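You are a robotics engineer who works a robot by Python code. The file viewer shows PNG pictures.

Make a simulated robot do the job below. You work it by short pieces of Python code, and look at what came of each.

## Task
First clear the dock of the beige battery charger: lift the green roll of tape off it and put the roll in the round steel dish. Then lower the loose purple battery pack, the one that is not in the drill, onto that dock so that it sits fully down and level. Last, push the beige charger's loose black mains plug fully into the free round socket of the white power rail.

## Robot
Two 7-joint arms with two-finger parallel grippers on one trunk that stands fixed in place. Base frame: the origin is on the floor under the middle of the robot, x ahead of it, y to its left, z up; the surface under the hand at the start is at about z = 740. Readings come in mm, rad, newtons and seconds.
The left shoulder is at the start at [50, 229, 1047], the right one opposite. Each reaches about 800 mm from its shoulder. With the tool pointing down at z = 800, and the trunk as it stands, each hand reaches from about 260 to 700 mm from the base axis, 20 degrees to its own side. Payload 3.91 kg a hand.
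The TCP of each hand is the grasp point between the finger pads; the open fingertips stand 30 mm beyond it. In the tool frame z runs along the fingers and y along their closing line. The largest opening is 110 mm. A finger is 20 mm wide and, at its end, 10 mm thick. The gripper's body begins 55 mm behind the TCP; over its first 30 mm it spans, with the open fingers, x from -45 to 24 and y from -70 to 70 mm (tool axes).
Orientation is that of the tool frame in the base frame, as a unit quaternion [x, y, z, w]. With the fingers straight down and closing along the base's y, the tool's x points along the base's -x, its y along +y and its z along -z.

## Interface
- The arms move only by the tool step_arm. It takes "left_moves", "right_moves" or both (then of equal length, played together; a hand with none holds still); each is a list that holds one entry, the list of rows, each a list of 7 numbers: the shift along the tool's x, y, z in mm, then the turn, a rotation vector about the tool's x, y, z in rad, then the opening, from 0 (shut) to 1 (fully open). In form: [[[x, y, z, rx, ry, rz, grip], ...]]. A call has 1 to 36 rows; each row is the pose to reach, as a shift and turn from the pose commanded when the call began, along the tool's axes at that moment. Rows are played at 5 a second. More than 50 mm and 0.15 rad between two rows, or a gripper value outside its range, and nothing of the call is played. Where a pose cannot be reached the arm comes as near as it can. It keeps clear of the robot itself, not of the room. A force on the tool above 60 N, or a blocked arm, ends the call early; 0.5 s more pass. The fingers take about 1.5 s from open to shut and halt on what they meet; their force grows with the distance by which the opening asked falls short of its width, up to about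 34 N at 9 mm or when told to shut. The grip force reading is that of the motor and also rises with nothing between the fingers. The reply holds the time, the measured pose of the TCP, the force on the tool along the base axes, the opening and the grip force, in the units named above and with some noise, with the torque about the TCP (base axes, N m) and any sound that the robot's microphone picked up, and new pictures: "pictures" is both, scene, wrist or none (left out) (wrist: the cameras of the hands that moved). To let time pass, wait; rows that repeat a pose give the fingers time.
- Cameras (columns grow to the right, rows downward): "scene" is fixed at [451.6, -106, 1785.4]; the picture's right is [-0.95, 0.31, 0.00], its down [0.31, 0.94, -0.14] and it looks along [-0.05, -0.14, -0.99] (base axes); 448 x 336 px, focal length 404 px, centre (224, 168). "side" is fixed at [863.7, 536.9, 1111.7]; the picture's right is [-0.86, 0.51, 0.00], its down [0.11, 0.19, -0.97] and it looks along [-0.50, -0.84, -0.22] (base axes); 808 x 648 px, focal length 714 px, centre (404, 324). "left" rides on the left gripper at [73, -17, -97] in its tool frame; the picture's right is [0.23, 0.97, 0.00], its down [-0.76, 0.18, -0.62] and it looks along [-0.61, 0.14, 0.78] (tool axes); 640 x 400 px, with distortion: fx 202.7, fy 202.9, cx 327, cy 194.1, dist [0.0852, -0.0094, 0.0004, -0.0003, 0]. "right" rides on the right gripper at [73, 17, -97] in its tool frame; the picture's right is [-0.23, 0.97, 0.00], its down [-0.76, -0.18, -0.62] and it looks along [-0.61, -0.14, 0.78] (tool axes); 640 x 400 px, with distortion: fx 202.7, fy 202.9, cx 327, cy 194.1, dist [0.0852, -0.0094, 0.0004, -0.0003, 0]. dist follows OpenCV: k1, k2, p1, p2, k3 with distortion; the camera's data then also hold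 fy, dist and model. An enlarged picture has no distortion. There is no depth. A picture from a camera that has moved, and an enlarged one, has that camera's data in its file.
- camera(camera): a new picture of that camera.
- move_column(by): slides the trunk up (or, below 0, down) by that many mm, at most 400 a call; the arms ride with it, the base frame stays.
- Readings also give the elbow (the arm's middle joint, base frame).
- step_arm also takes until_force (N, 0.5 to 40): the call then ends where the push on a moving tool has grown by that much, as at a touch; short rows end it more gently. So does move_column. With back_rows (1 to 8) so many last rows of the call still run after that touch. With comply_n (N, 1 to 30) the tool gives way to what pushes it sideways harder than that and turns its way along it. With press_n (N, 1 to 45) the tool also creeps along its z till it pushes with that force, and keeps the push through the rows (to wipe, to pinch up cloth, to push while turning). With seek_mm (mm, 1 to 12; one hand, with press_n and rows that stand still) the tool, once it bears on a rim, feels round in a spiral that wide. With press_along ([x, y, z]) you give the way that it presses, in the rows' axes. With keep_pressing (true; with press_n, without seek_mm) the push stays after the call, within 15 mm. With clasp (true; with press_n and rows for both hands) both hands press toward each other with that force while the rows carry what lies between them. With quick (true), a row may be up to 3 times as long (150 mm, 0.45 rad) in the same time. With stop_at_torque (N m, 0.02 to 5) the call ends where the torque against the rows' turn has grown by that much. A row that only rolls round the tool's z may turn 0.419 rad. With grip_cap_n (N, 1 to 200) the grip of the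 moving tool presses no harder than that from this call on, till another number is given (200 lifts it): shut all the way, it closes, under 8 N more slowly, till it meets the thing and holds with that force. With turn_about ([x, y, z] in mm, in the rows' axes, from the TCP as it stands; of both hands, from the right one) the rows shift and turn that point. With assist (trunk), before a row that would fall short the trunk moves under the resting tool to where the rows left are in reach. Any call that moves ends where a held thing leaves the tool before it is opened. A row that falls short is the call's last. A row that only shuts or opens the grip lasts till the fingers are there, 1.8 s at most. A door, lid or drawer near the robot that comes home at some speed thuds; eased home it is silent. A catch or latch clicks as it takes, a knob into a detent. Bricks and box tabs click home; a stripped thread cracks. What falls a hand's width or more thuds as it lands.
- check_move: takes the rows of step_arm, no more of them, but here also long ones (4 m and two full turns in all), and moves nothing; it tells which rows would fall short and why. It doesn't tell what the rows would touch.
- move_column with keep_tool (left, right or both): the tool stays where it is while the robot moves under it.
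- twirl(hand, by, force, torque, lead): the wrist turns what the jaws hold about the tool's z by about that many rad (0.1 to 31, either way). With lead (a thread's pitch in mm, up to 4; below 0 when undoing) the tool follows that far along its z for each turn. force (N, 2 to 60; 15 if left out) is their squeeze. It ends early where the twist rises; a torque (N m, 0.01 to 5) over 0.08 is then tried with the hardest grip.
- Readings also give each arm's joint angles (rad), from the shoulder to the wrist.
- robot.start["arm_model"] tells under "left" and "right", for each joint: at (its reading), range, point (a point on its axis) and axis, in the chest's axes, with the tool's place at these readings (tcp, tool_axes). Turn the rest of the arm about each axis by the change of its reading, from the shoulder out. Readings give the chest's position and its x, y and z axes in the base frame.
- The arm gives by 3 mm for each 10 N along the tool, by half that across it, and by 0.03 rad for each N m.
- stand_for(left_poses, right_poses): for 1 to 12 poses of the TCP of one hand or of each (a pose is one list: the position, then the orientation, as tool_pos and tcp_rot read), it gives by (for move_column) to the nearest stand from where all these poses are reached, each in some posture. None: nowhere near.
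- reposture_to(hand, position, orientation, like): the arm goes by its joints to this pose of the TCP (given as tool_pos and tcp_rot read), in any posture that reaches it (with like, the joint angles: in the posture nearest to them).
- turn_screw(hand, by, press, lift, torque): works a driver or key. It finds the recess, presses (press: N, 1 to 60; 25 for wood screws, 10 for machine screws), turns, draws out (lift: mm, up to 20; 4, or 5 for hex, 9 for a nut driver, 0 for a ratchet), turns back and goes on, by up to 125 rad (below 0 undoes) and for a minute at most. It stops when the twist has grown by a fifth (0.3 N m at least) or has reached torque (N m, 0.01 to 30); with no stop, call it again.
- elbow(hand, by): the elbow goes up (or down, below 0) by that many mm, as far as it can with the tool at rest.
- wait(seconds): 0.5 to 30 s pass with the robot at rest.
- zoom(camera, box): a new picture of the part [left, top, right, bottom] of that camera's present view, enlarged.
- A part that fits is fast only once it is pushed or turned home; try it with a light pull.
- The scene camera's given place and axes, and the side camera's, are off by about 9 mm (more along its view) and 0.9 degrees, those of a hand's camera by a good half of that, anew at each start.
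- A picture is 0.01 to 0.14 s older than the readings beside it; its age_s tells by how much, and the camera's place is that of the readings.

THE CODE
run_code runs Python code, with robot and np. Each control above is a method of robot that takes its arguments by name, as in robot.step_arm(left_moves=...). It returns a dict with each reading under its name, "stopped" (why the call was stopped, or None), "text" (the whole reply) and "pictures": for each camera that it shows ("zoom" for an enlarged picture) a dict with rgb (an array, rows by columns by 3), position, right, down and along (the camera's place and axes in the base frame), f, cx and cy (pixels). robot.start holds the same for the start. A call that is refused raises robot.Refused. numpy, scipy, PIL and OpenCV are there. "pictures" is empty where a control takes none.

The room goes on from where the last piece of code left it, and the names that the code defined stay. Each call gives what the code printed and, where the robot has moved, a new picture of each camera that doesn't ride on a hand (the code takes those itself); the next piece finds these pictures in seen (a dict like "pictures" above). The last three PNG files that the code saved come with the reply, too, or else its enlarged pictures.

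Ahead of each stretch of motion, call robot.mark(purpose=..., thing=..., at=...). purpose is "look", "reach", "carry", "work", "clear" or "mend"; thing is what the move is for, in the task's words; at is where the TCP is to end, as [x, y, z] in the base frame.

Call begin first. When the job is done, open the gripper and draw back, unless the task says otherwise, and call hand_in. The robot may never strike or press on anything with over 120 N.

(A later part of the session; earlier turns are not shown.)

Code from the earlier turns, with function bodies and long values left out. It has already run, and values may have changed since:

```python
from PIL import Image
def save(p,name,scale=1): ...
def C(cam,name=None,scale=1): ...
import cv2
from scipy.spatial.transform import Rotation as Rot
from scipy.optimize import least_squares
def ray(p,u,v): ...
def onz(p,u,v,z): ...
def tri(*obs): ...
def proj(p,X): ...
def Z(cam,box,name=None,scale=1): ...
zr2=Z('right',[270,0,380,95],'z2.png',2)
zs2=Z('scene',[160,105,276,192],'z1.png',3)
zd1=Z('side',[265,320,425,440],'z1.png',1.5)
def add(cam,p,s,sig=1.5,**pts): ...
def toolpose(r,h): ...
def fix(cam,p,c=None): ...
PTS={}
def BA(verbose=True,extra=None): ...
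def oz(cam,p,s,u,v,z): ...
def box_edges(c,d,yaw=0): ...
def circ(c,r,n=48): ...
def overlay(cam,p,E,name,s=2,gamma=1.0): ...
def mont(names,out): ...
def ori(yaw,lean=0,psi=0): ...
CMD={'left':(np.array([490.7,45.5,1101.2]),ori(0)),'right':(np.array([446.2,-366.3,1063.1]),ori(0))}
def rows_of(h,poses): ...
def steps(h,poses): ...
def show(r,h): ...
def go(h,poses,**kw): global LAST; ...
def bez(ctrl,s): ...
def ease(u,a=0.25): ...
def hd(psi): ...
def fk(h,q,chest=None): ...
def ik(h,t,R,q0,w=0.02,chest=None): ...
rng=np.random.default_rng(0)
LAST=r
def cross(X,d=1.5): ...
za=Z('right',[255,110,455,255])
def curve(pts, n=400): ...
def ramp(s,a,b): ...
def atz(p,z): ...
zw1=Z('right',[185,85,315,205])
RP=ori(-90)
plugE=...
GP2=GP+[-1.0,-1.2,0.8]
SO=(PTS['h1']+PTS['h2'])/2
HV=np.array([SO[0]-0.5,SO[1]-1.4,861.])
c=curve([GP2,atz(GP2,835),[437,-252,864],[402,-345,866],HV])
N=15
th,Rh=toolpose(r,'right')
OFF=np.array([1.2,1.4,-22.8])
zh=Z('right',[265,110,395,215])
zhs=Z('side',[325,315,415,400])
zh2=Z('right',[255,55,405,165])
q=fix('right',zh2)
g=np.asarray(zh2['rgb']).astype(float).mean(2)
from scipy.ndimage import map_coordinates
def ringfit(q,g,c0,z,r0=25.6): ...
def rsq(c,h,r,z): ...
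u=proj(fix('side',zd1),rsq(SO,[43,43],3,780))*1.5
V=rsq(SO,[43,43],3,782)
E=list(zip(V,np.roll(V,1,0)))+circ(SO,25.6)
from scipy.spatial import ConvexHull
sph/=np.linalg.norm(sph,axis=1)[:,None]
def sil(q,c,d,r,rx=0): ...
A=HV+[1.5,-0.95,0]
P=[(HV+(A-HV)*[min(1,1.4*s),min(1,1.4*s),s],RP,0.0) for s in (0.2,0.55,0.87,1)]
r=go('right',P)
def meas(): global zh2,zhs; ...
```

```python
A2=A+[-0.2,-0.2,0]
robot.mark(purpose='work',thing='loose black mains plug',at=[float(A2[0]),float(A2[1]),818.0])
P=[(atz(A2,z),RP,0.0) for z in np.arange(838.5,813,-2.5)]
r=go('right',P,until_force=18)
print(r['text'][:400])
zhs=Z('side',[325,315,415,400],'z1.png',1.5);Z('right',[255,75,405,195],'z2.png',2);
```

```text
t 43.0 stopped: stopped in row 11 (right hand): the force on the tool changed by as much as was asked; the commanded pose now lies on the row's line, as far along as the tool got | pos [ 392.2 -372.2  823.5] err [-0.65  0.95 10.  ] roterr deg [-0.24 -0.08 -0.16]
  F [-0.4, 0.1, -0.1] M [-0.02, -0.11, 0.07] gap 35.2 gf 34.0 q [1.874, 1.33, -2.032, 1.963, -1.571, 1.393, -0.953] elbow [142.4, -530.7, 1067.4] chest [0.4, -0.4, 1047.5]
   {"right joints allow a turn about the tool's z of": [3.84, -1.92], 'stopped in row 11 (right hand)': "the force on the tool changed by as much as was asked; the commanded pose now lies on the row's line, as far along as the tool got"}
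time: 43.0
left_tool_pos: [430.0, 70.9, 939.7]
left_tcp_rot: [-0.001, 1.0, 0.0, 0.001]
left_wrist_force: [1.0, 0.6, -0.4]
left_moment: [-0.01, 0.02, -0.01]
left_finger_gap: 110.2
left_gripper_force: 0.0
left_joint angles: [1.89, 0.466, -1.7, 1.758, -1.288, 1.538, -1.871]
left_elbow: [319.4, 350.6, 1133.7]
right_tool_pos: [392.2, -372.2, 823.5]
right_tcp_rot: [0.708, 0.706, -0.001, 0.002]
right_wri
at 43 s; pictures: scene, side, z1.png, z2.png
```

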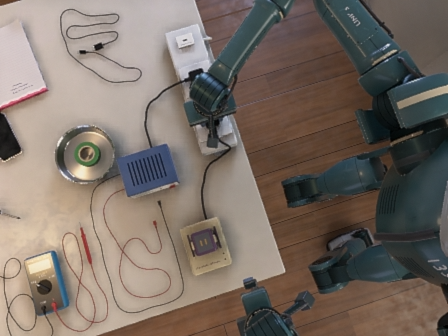

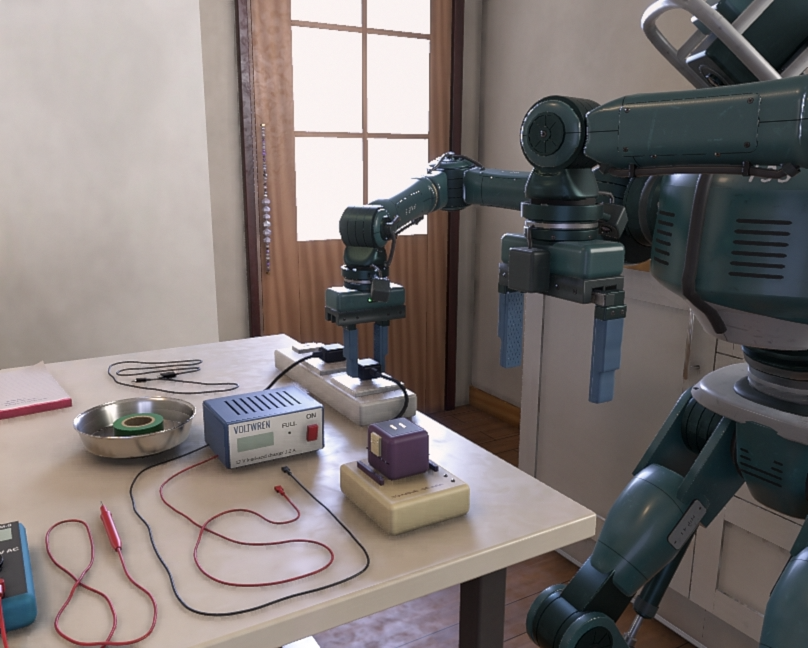

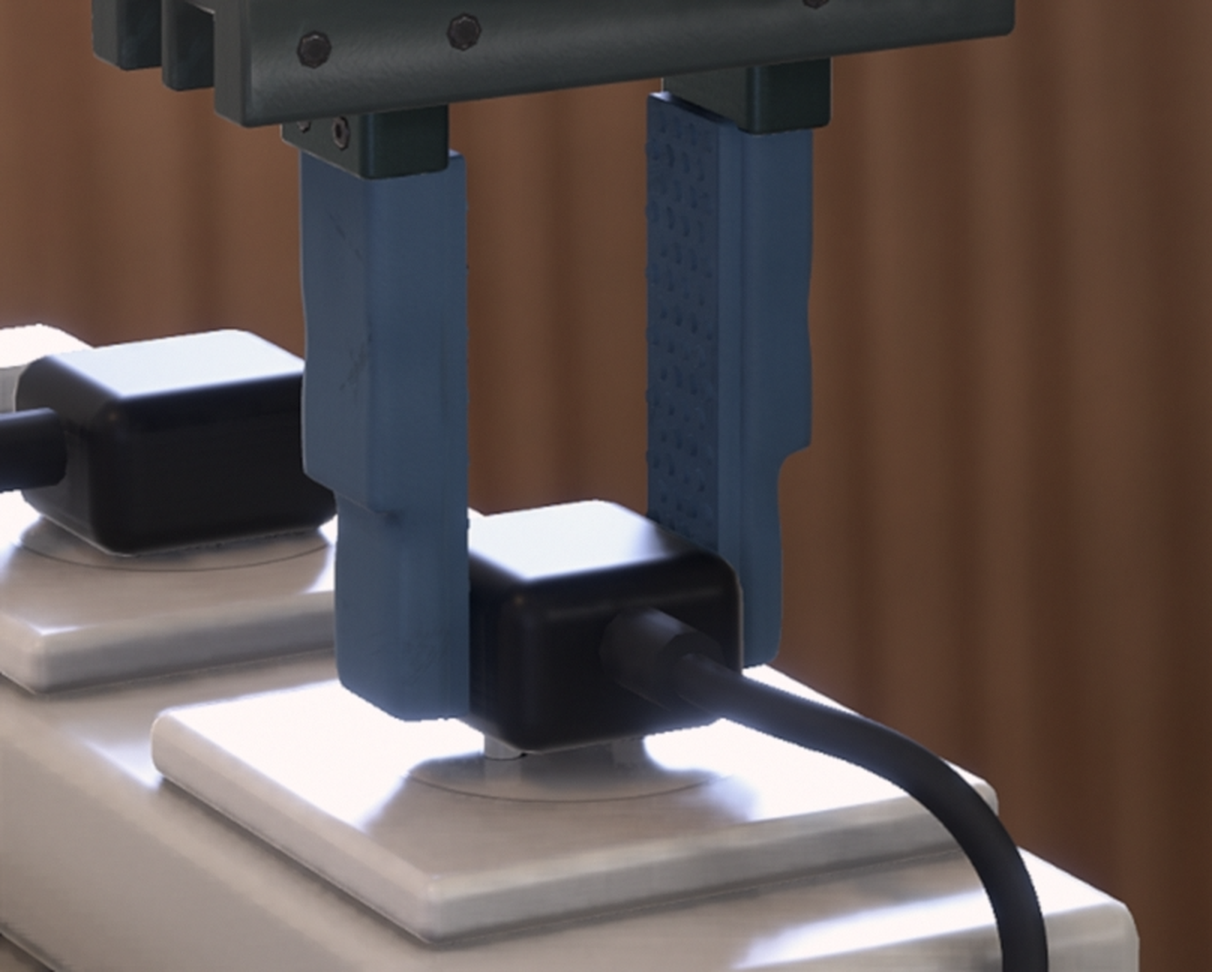

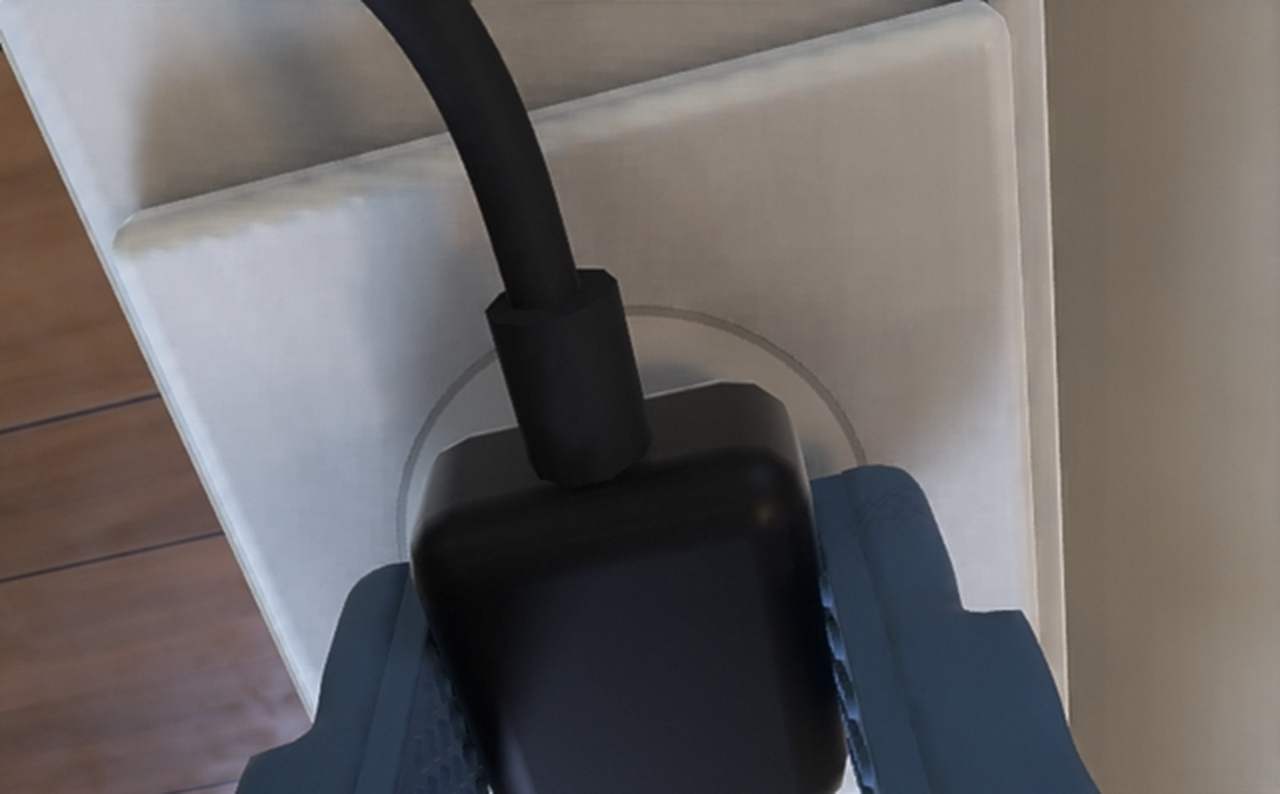

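```python
CMD['right']=(atz(A2,823.5),RP)
robot.mark(purpose='work',thing='loose black mains plug',at=[float(A2[0]),float(A2[1]),818.0])
P=[(atz(A2,z),RP,0.0) for z in (819.5,816,813,810.5,808.5,807,807)]
r=go('right',P,until_force=40)
zhs=Z('side',[325,315,415,400],'z1.png',1.5);Z('right',[255,75,405,195],'z2.png',2);Z('side',[335,405,475,520],'z3.png',1);
```

```text
t 44.6 stopped: None | pos [ 392.8 -371.1  818.1] err [-0.05  2.05 11.1 ] roterr deg [-0.49 -0.16 -0.08]
  F [-6.5, -3.2, 25.2] M [-0.24, 0.31, 0.09] gap 35.2 gf 34.0 q [1.857, 1.323, -2.032, 1.955, -1.581, 1.381, -0.949] elbow [139.5, -523.1, 1064.0] chest [-1.0, 1.6, 1047.7]
   {"right joints allow a turn about the tool's z of": [3.84, -1.92], 'heard': 'snap'}
at 45 s; pictures: scene, side, z1.png, z2.png, z3.png
```

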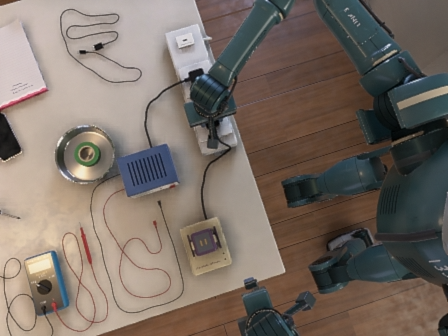

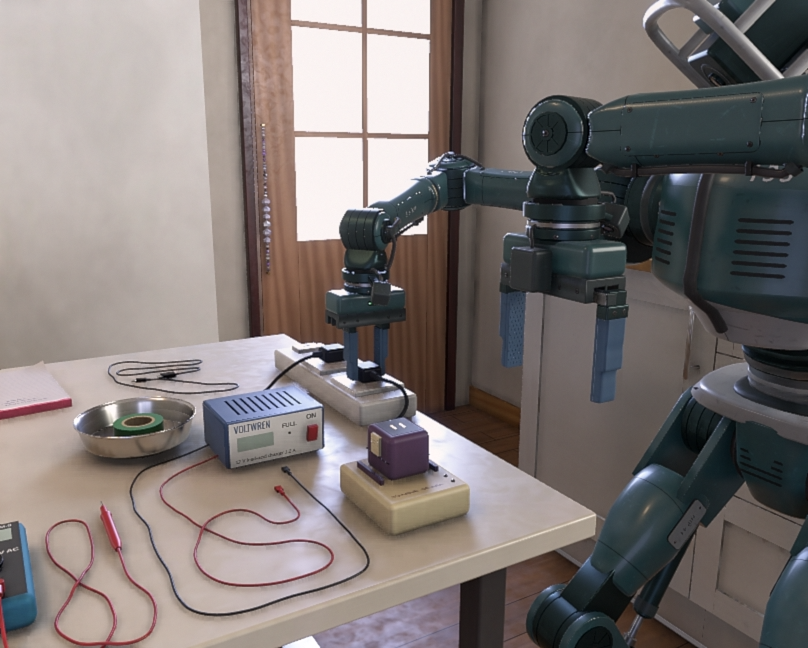

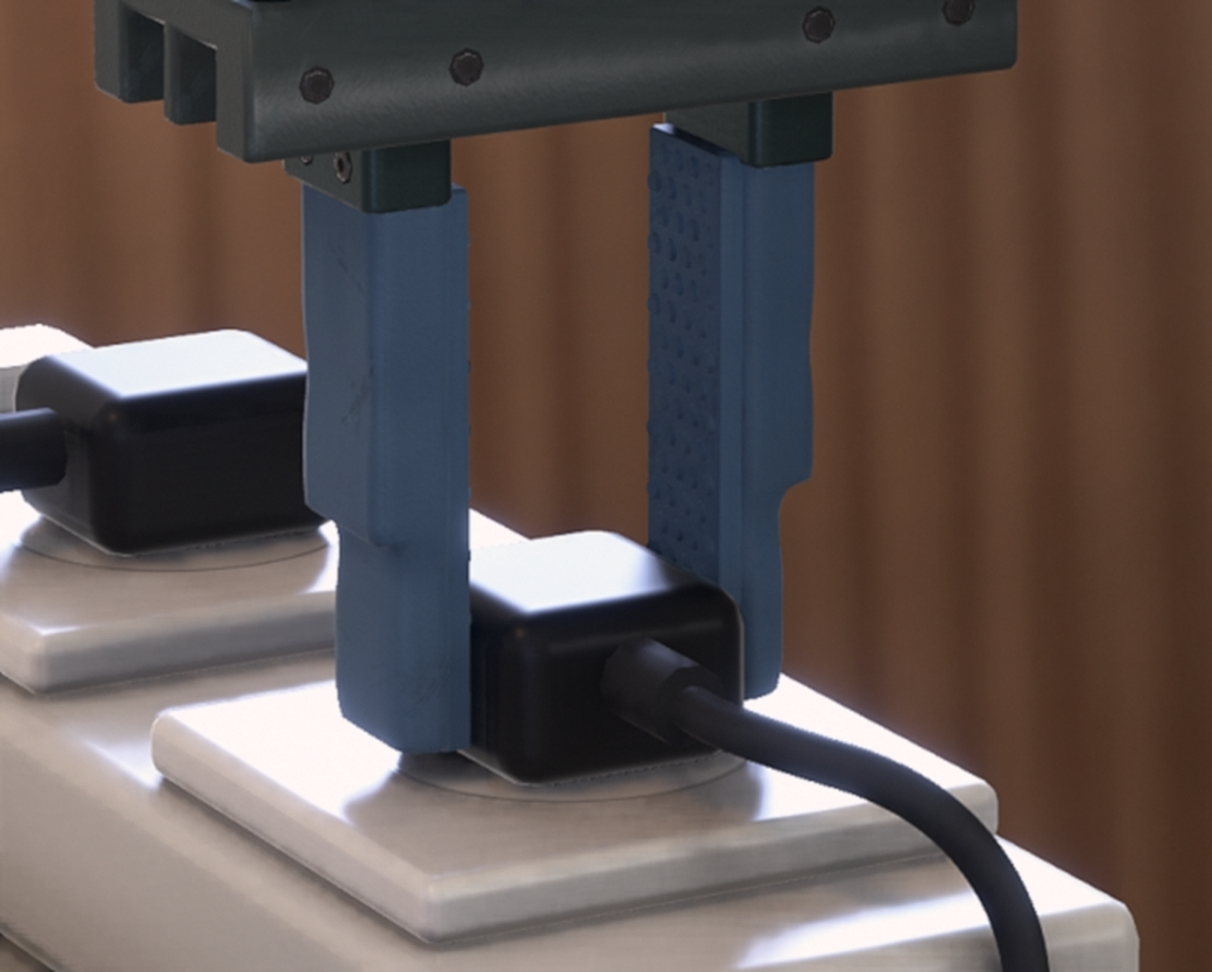

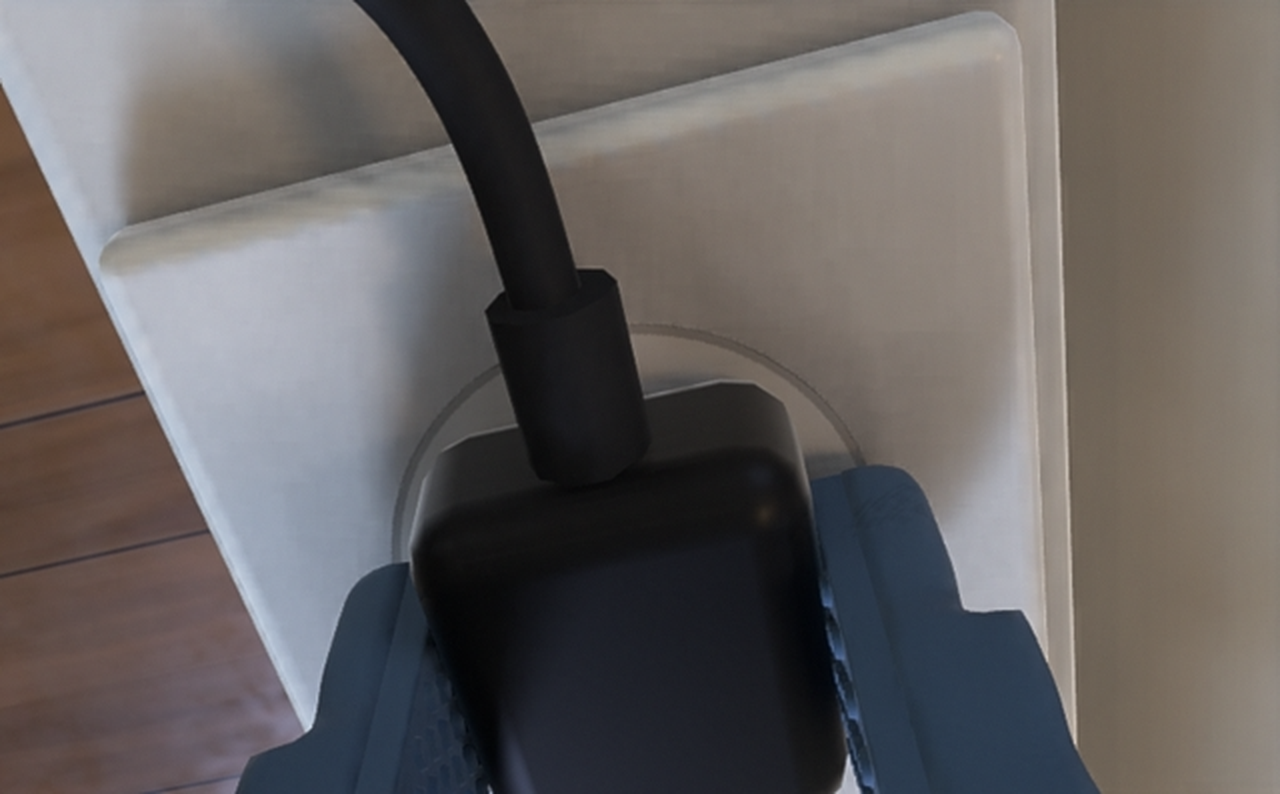

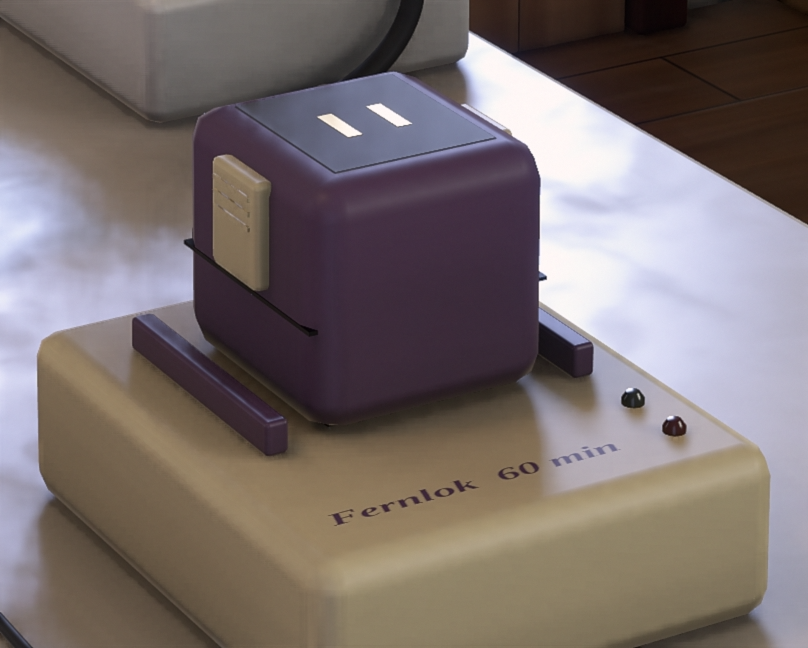

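```python
robot.mark(purpose='work',thing='loose black mains plug',at=[float(A2[0]),float(A2[1]),818.5])
zh_in=zhs
A3=A2+[-0.3,0.8,0]
P=[(atz(A3,z),RP,0.0) for z in (813,818,820.3,820.3,820.3)]
r=go('right',P)
zhs=Z('side',[325,315,415,400],'z1.png',1.5);Z('side',[335,405,475,520],'z3.png',1);
```

```text
t 45.7 stopped: None | pos [ 392.8 -371.1  818.1] err [ 0.25  1.25 -2.2 ] roterr deg [-0.49 -0.16 -0.08]
  F [2.3, -2.0, -3.3] M [-0.3, -0.02, 0.11] gap 35.2 gf 34.1 q [1.857, 1.326, -2.025, 1.965, -1.583, 1.388, -0.944] elbow [141.3, -521.5, 1064.7] chest [0.3, -1.2, 1046.6]
   {'left_mean force': [-0.18, 0.05, -0.12], 'right_mean force': [2.08, -2.12, -2.71], "right joints allow a turn about the tool's z of": [3.84, -1.92]}
at 46 s; pictures: scene, side, z1.png, z3.png
```

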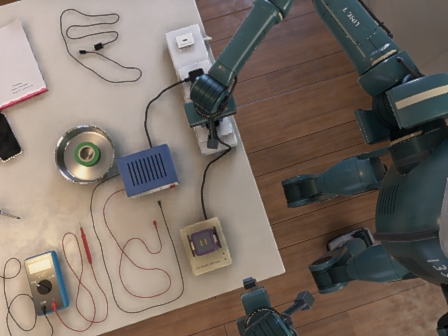

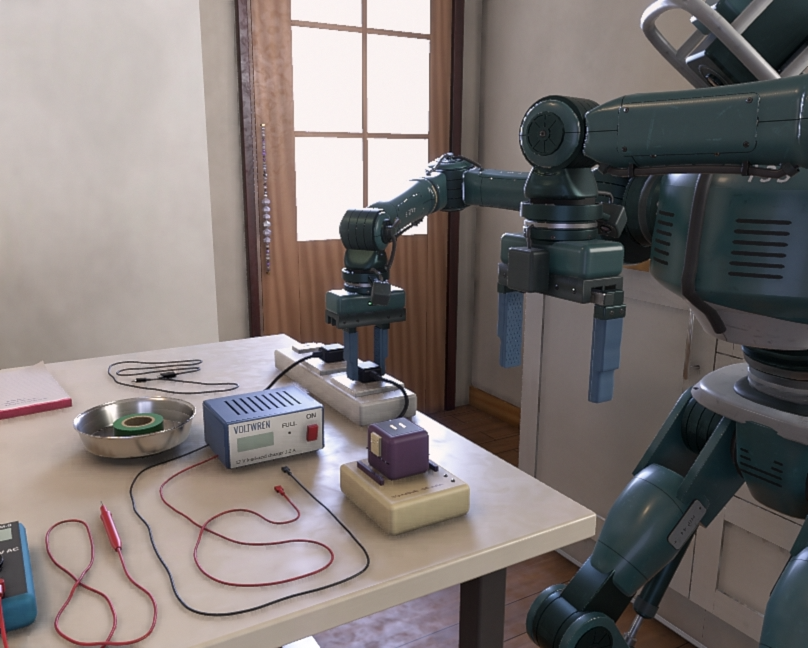

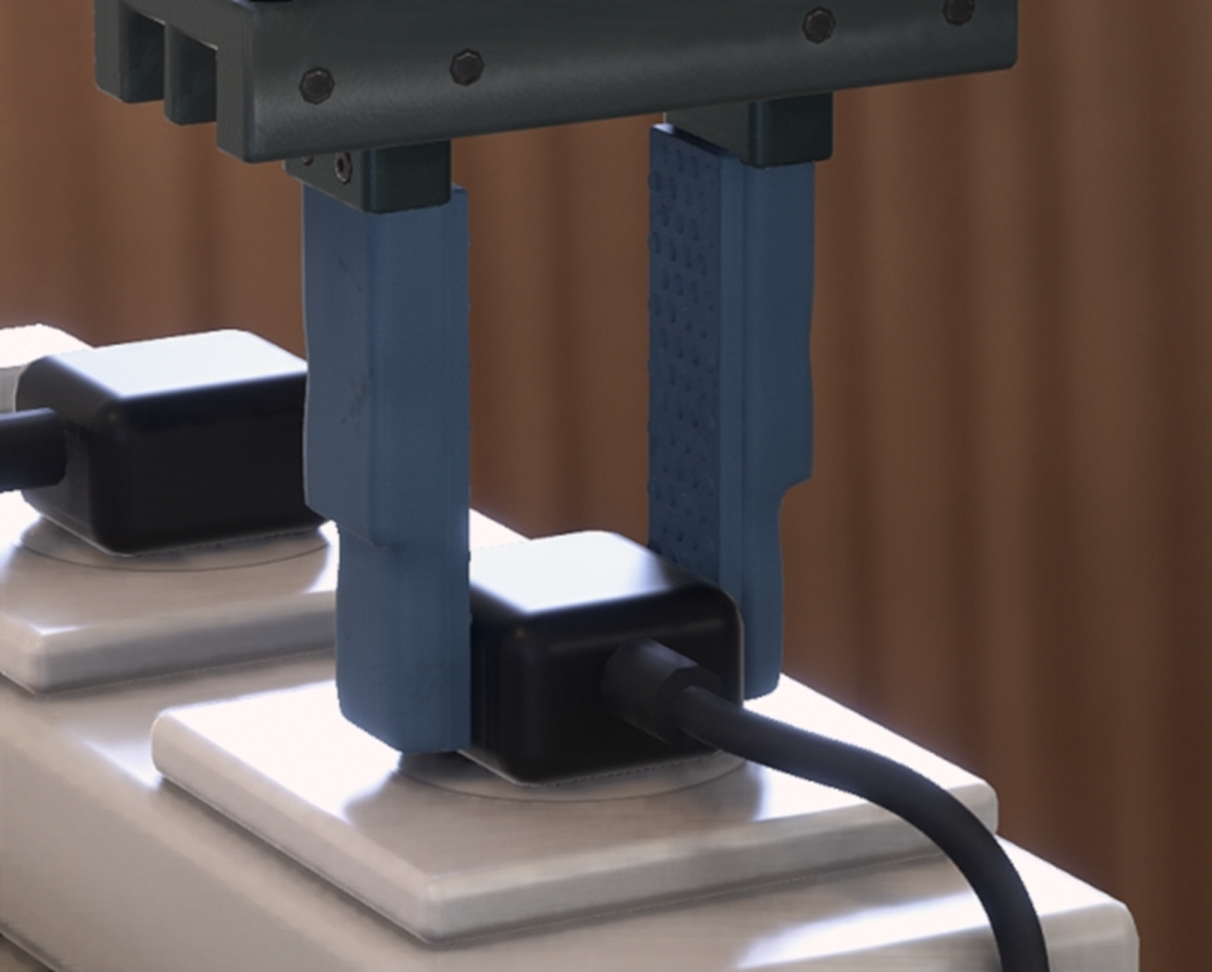

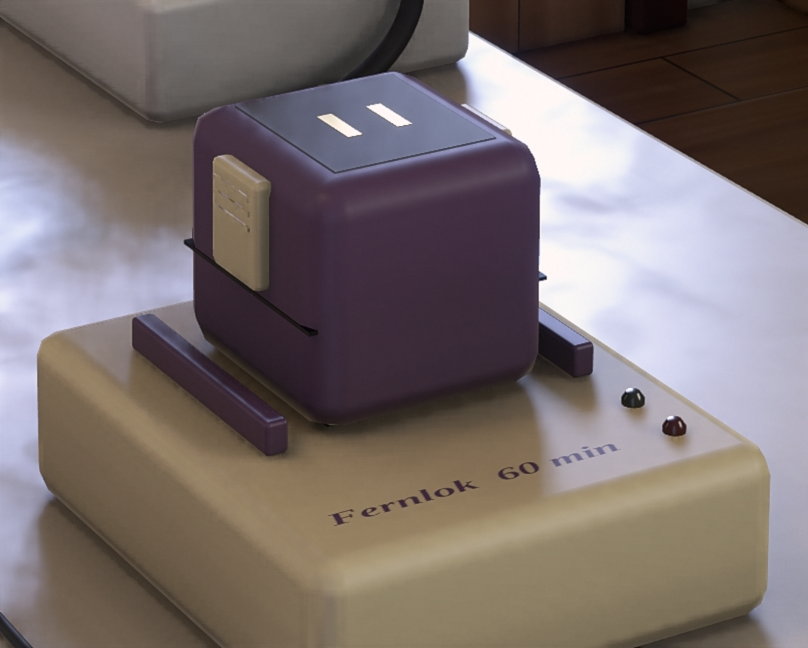

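```python
zz=Z('side',[295,330,410,400]);q=fix('side',zz)
# other socket's place from its plate's near corner, same height
a=oz('side',zd1,1.5,681,574,784.6);b=oz('side',zd1,1.5,421,413,784.6);print(a,b,b-a)
S2=SO+[0,(b-a)[1],0]
E=sil(q,SO+[0,0,11.2],[36,38,22],4.5)+sil(q,S2+[0,0,11.2],[38,36,22],4.5)+circ(SO,24.85)+circ(S2,24.85)
overlay('side',zz,E,'z1.png',2,0.8)
Z('side',[345,355,395,390],'z2.png',1.5);
```

```text
[ 432.42 -330.85  784.6 ] [ 431.85 -451.28  784.6 ] [  -0.57 -120.44    0.  ]
at 46 s; pictures: z1.png, z2.png
```

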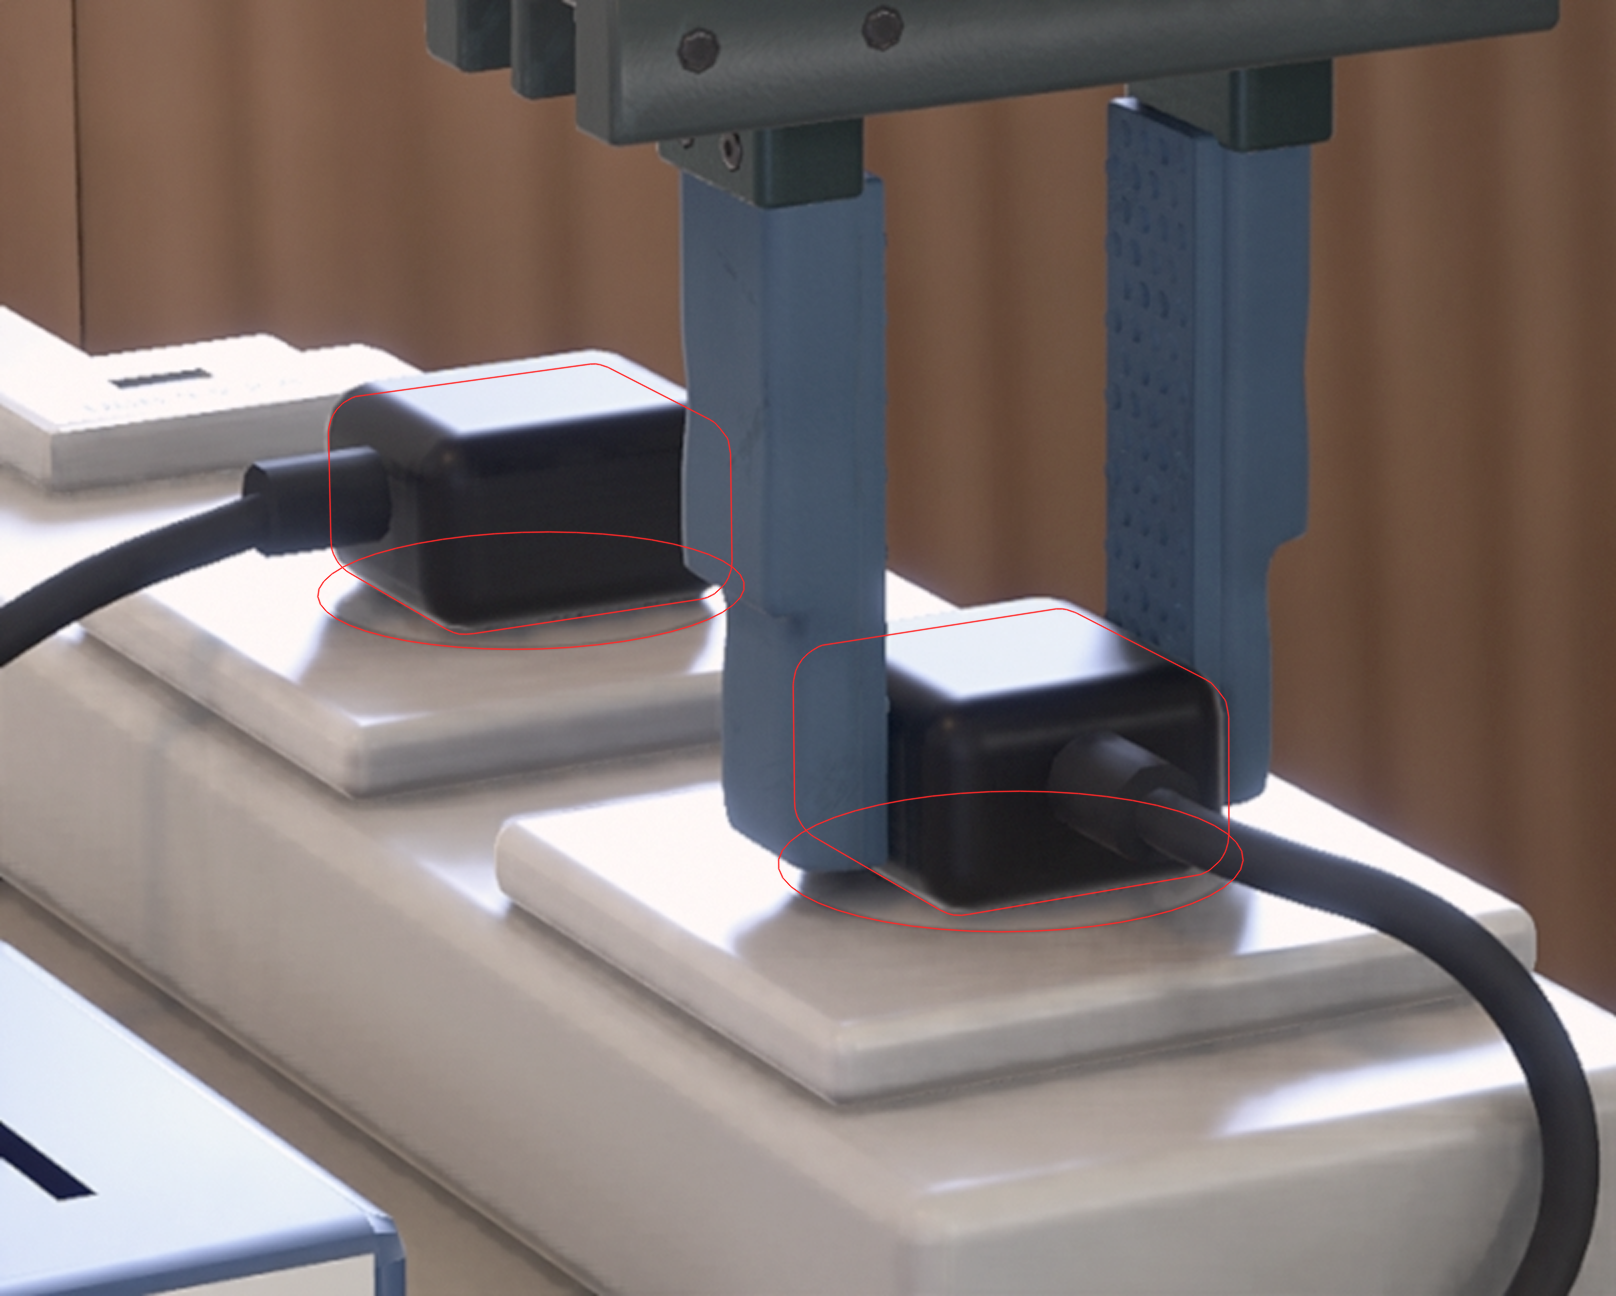

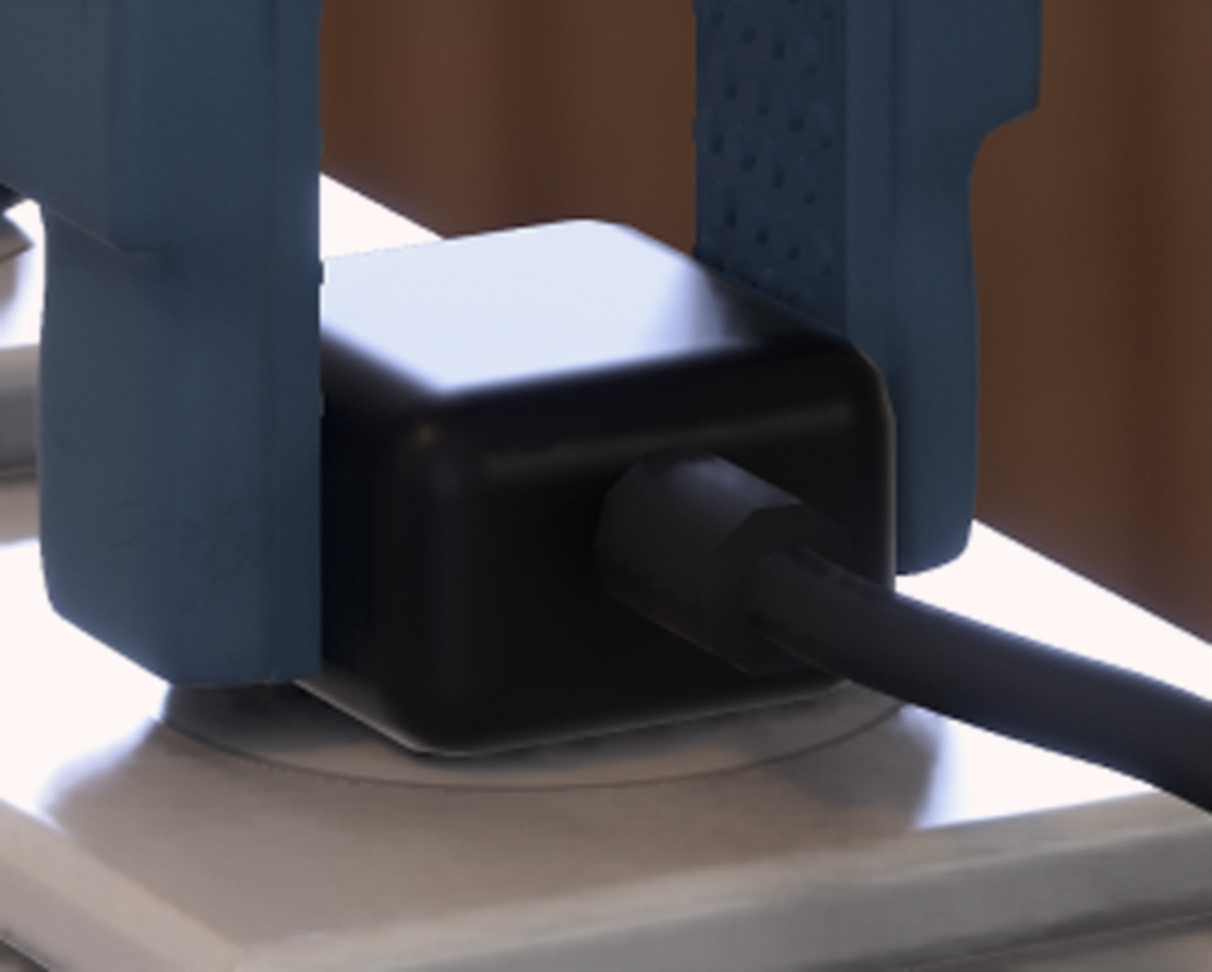

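```python
p0=CMD['right'][0].copy();UP=np.array([400,-385,950.])
c=curve([p0,atz(p0,890),UP])
N=8;P=[(p0,RP,0.52)]
for i in range(1,N+1):
    s=ease(i/N,0.4);P.append((c(s),RP,0.52+0.48*ramp(i/N,.0,.9)))
robot.mark(purpose='clear',thing='loose black mains plug',at=[float(x) for x in UP])
r=go('right',P)
zz=Z('side',[295,330,410,400]);overlay('side',zz,E,'z1.png',1.5,0.8)
zf=Z('scene',[176,212,268,281],'z2.png',3)
C('right','z3.png',2);
```

```text
t 48.4 stopped: None | pos [ 400.5 -384.7  948.4] err [ 0.5  0.3 -1.6] roterr deg [ 0.32  0.   -0.08]
  F [0.2, -0.2, 0.4] M [0.03, -0.02, 0.01] gap 110.1 gf 0.0 q [2.086, 1.316, -1.874, 1.876, -1.388, 1.717, -1.014] elbow [139.6, -525.1, 1090.6] chest [-0.2, -0.1, 1048.3]
   {"right joints allow a turn about the tool's z of": [4.014, -1.92]}
at 48 s; pictures: scene, side, z1.png, z2.png, z3.png
```

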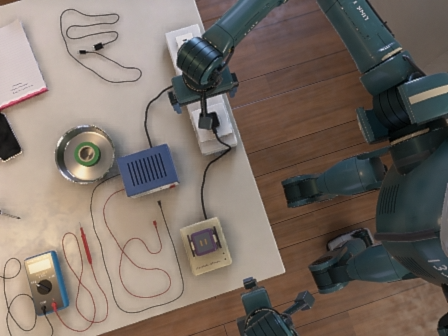

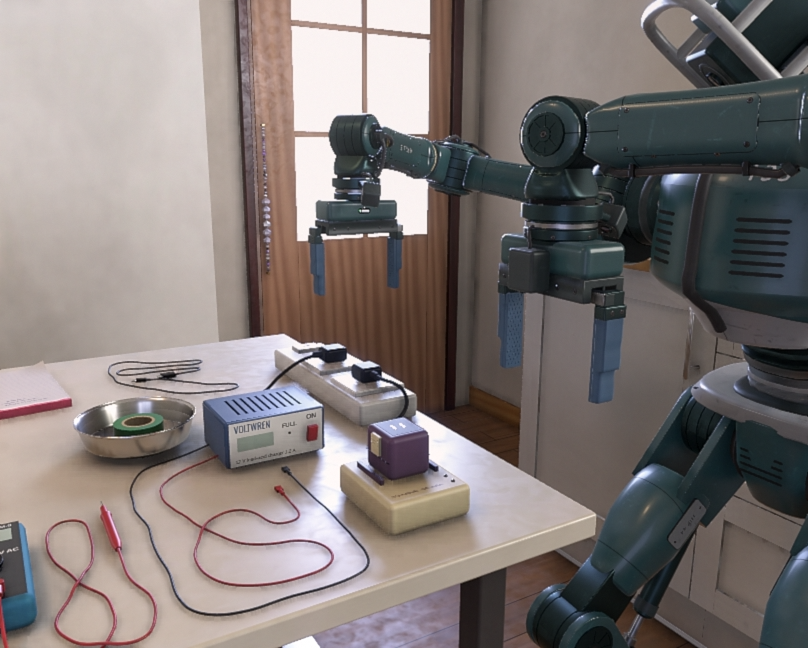

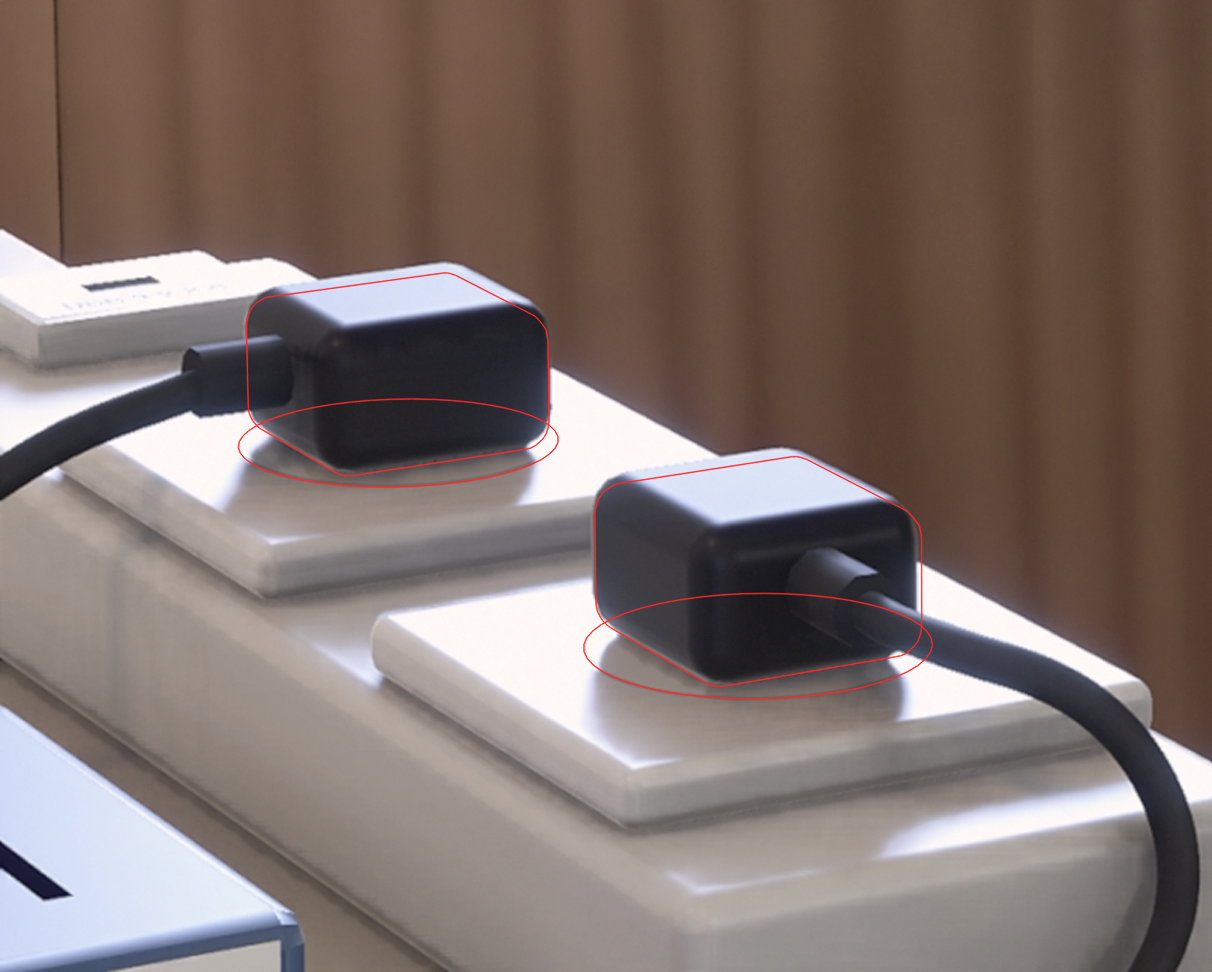

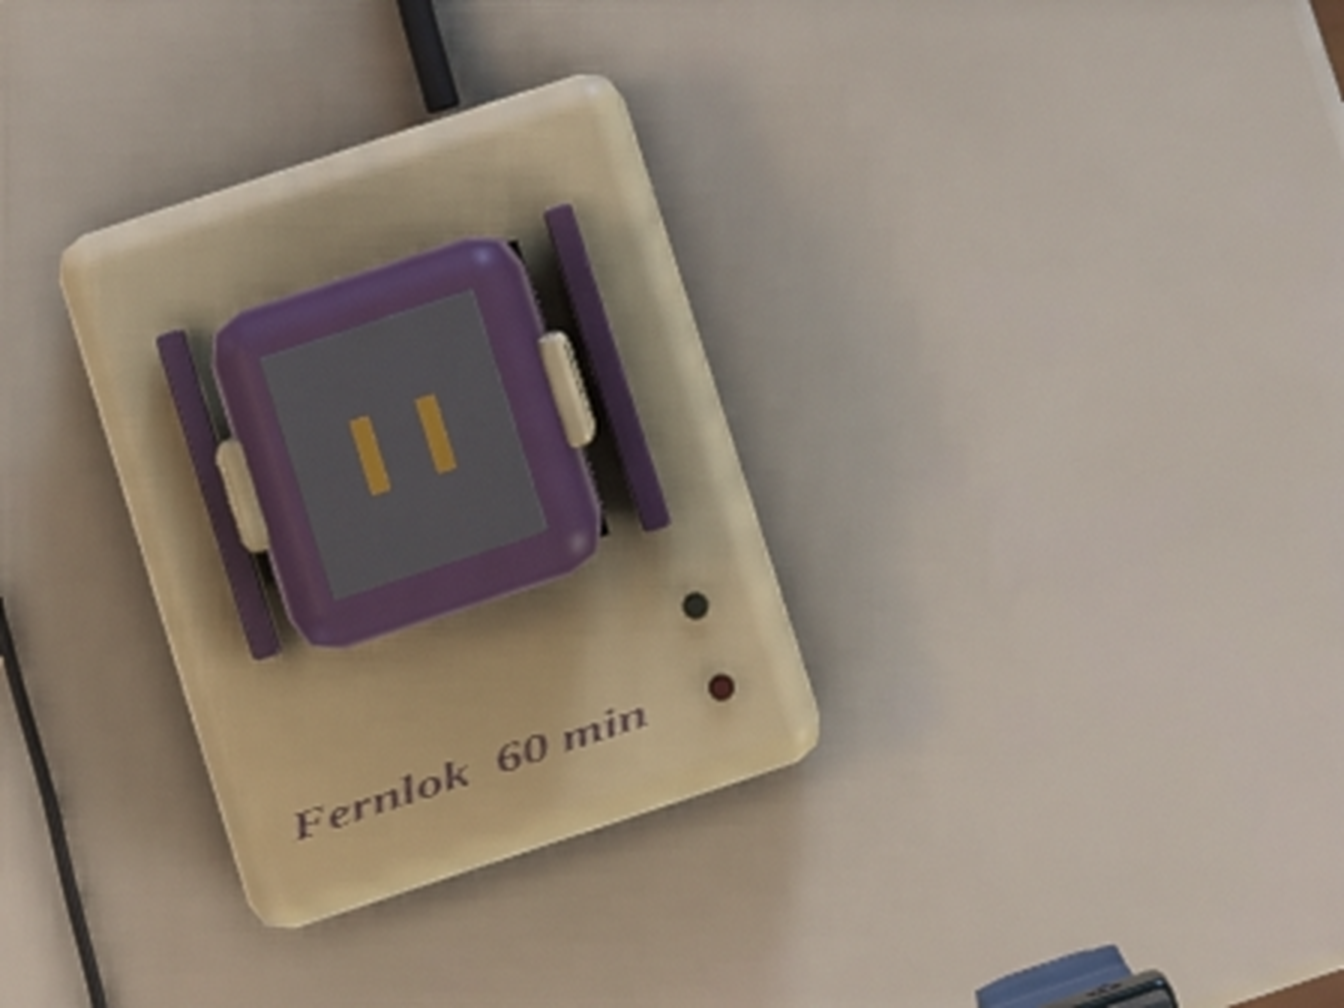

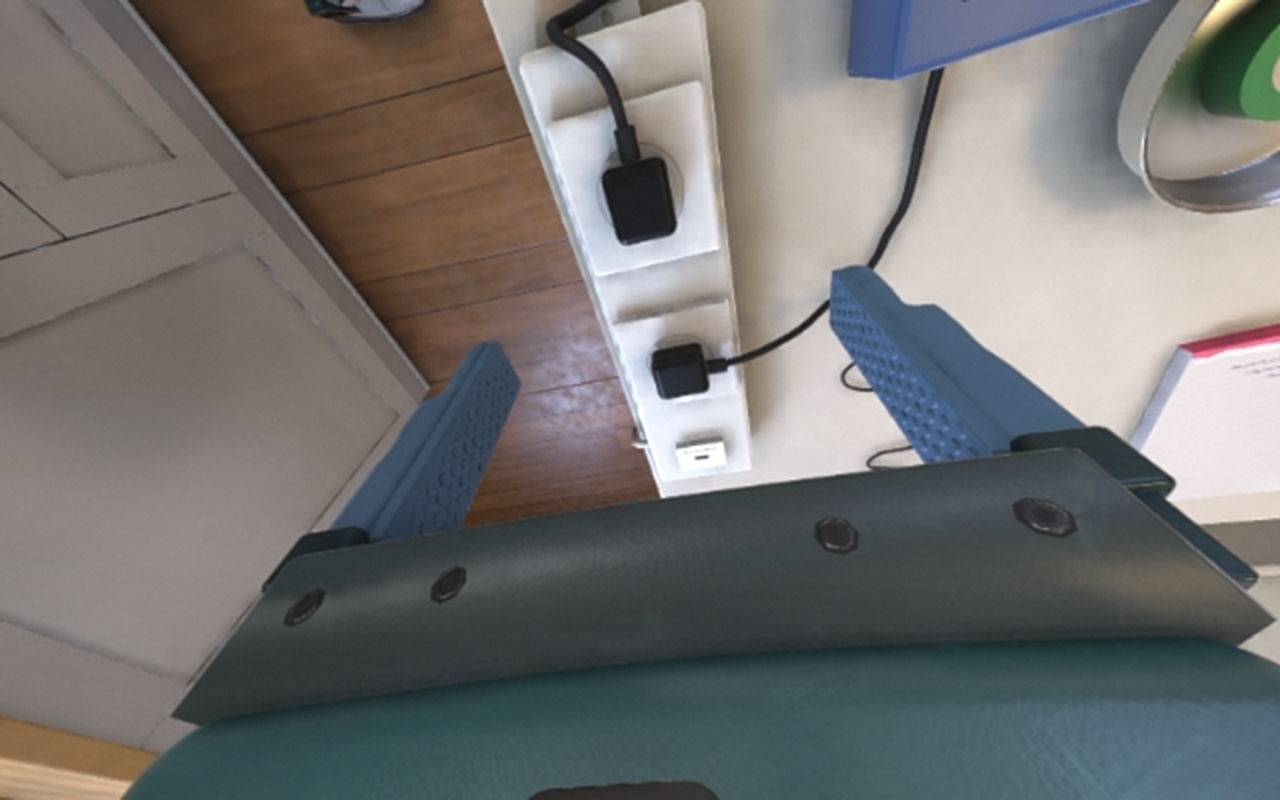

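```python
zf2=Z('side',[335,405,475,520],'z1.png',1)
for n,a,b in[('p1',(261,357),(236,106)),('p2',(336,599),(334,172)),('p3',(548,529),(496,138)),('b1',(370,456),(339,126)),('b2',(436,434),(389,115))]:
    print(n,tri((fix('scene',zf),a[0]/3,a[1]/3),(fix('side',zf2),*b)),'on table',PTS[n][2].round(1))
print('dock',(PTS['c1']+PTS['c2'])/2)
C('left','z2.png',2)
# the label on the battery's far face, straightened from an earlier picture
q=fix('right',za);X,Zz=np.meshgrid(np.linspace(372,430,580),np.linspace(794,738,560))
uv=proj(q,np.stack([X,np.full_like(X,-58.2),Zz],-1)).astype(np.float32)-.5
Image.fromarray(cv2.remap(np.asarray(za['rgb']).astype(np.uint8),uv[...,0],uv[...,1],cv2.INTER_CUBIC)).save('z3.png')
```

```text
p1 (array([ 517.8 , -111.73,  825.18]), [0.1, 0.1]) on table 790.2
p2 (array([518.1 , -72.08, 825.36]), [0.2, 0.2]) on table 790.3
p3 (array([482.68, -71.92, 825.24]), [0.1, 0.1]) on table 790.3
b1 (array([506.05, -91.58, 825.57]), [0.0, 0.0]) on table 790.6
b2 (array([494.97, -91.56, 825.69]), [0.0, 0.0]) on table 790.5
dock [500.69 -92.2  775.73]
at 48 s; pictures: z1.png, z2.png, z3.png
```

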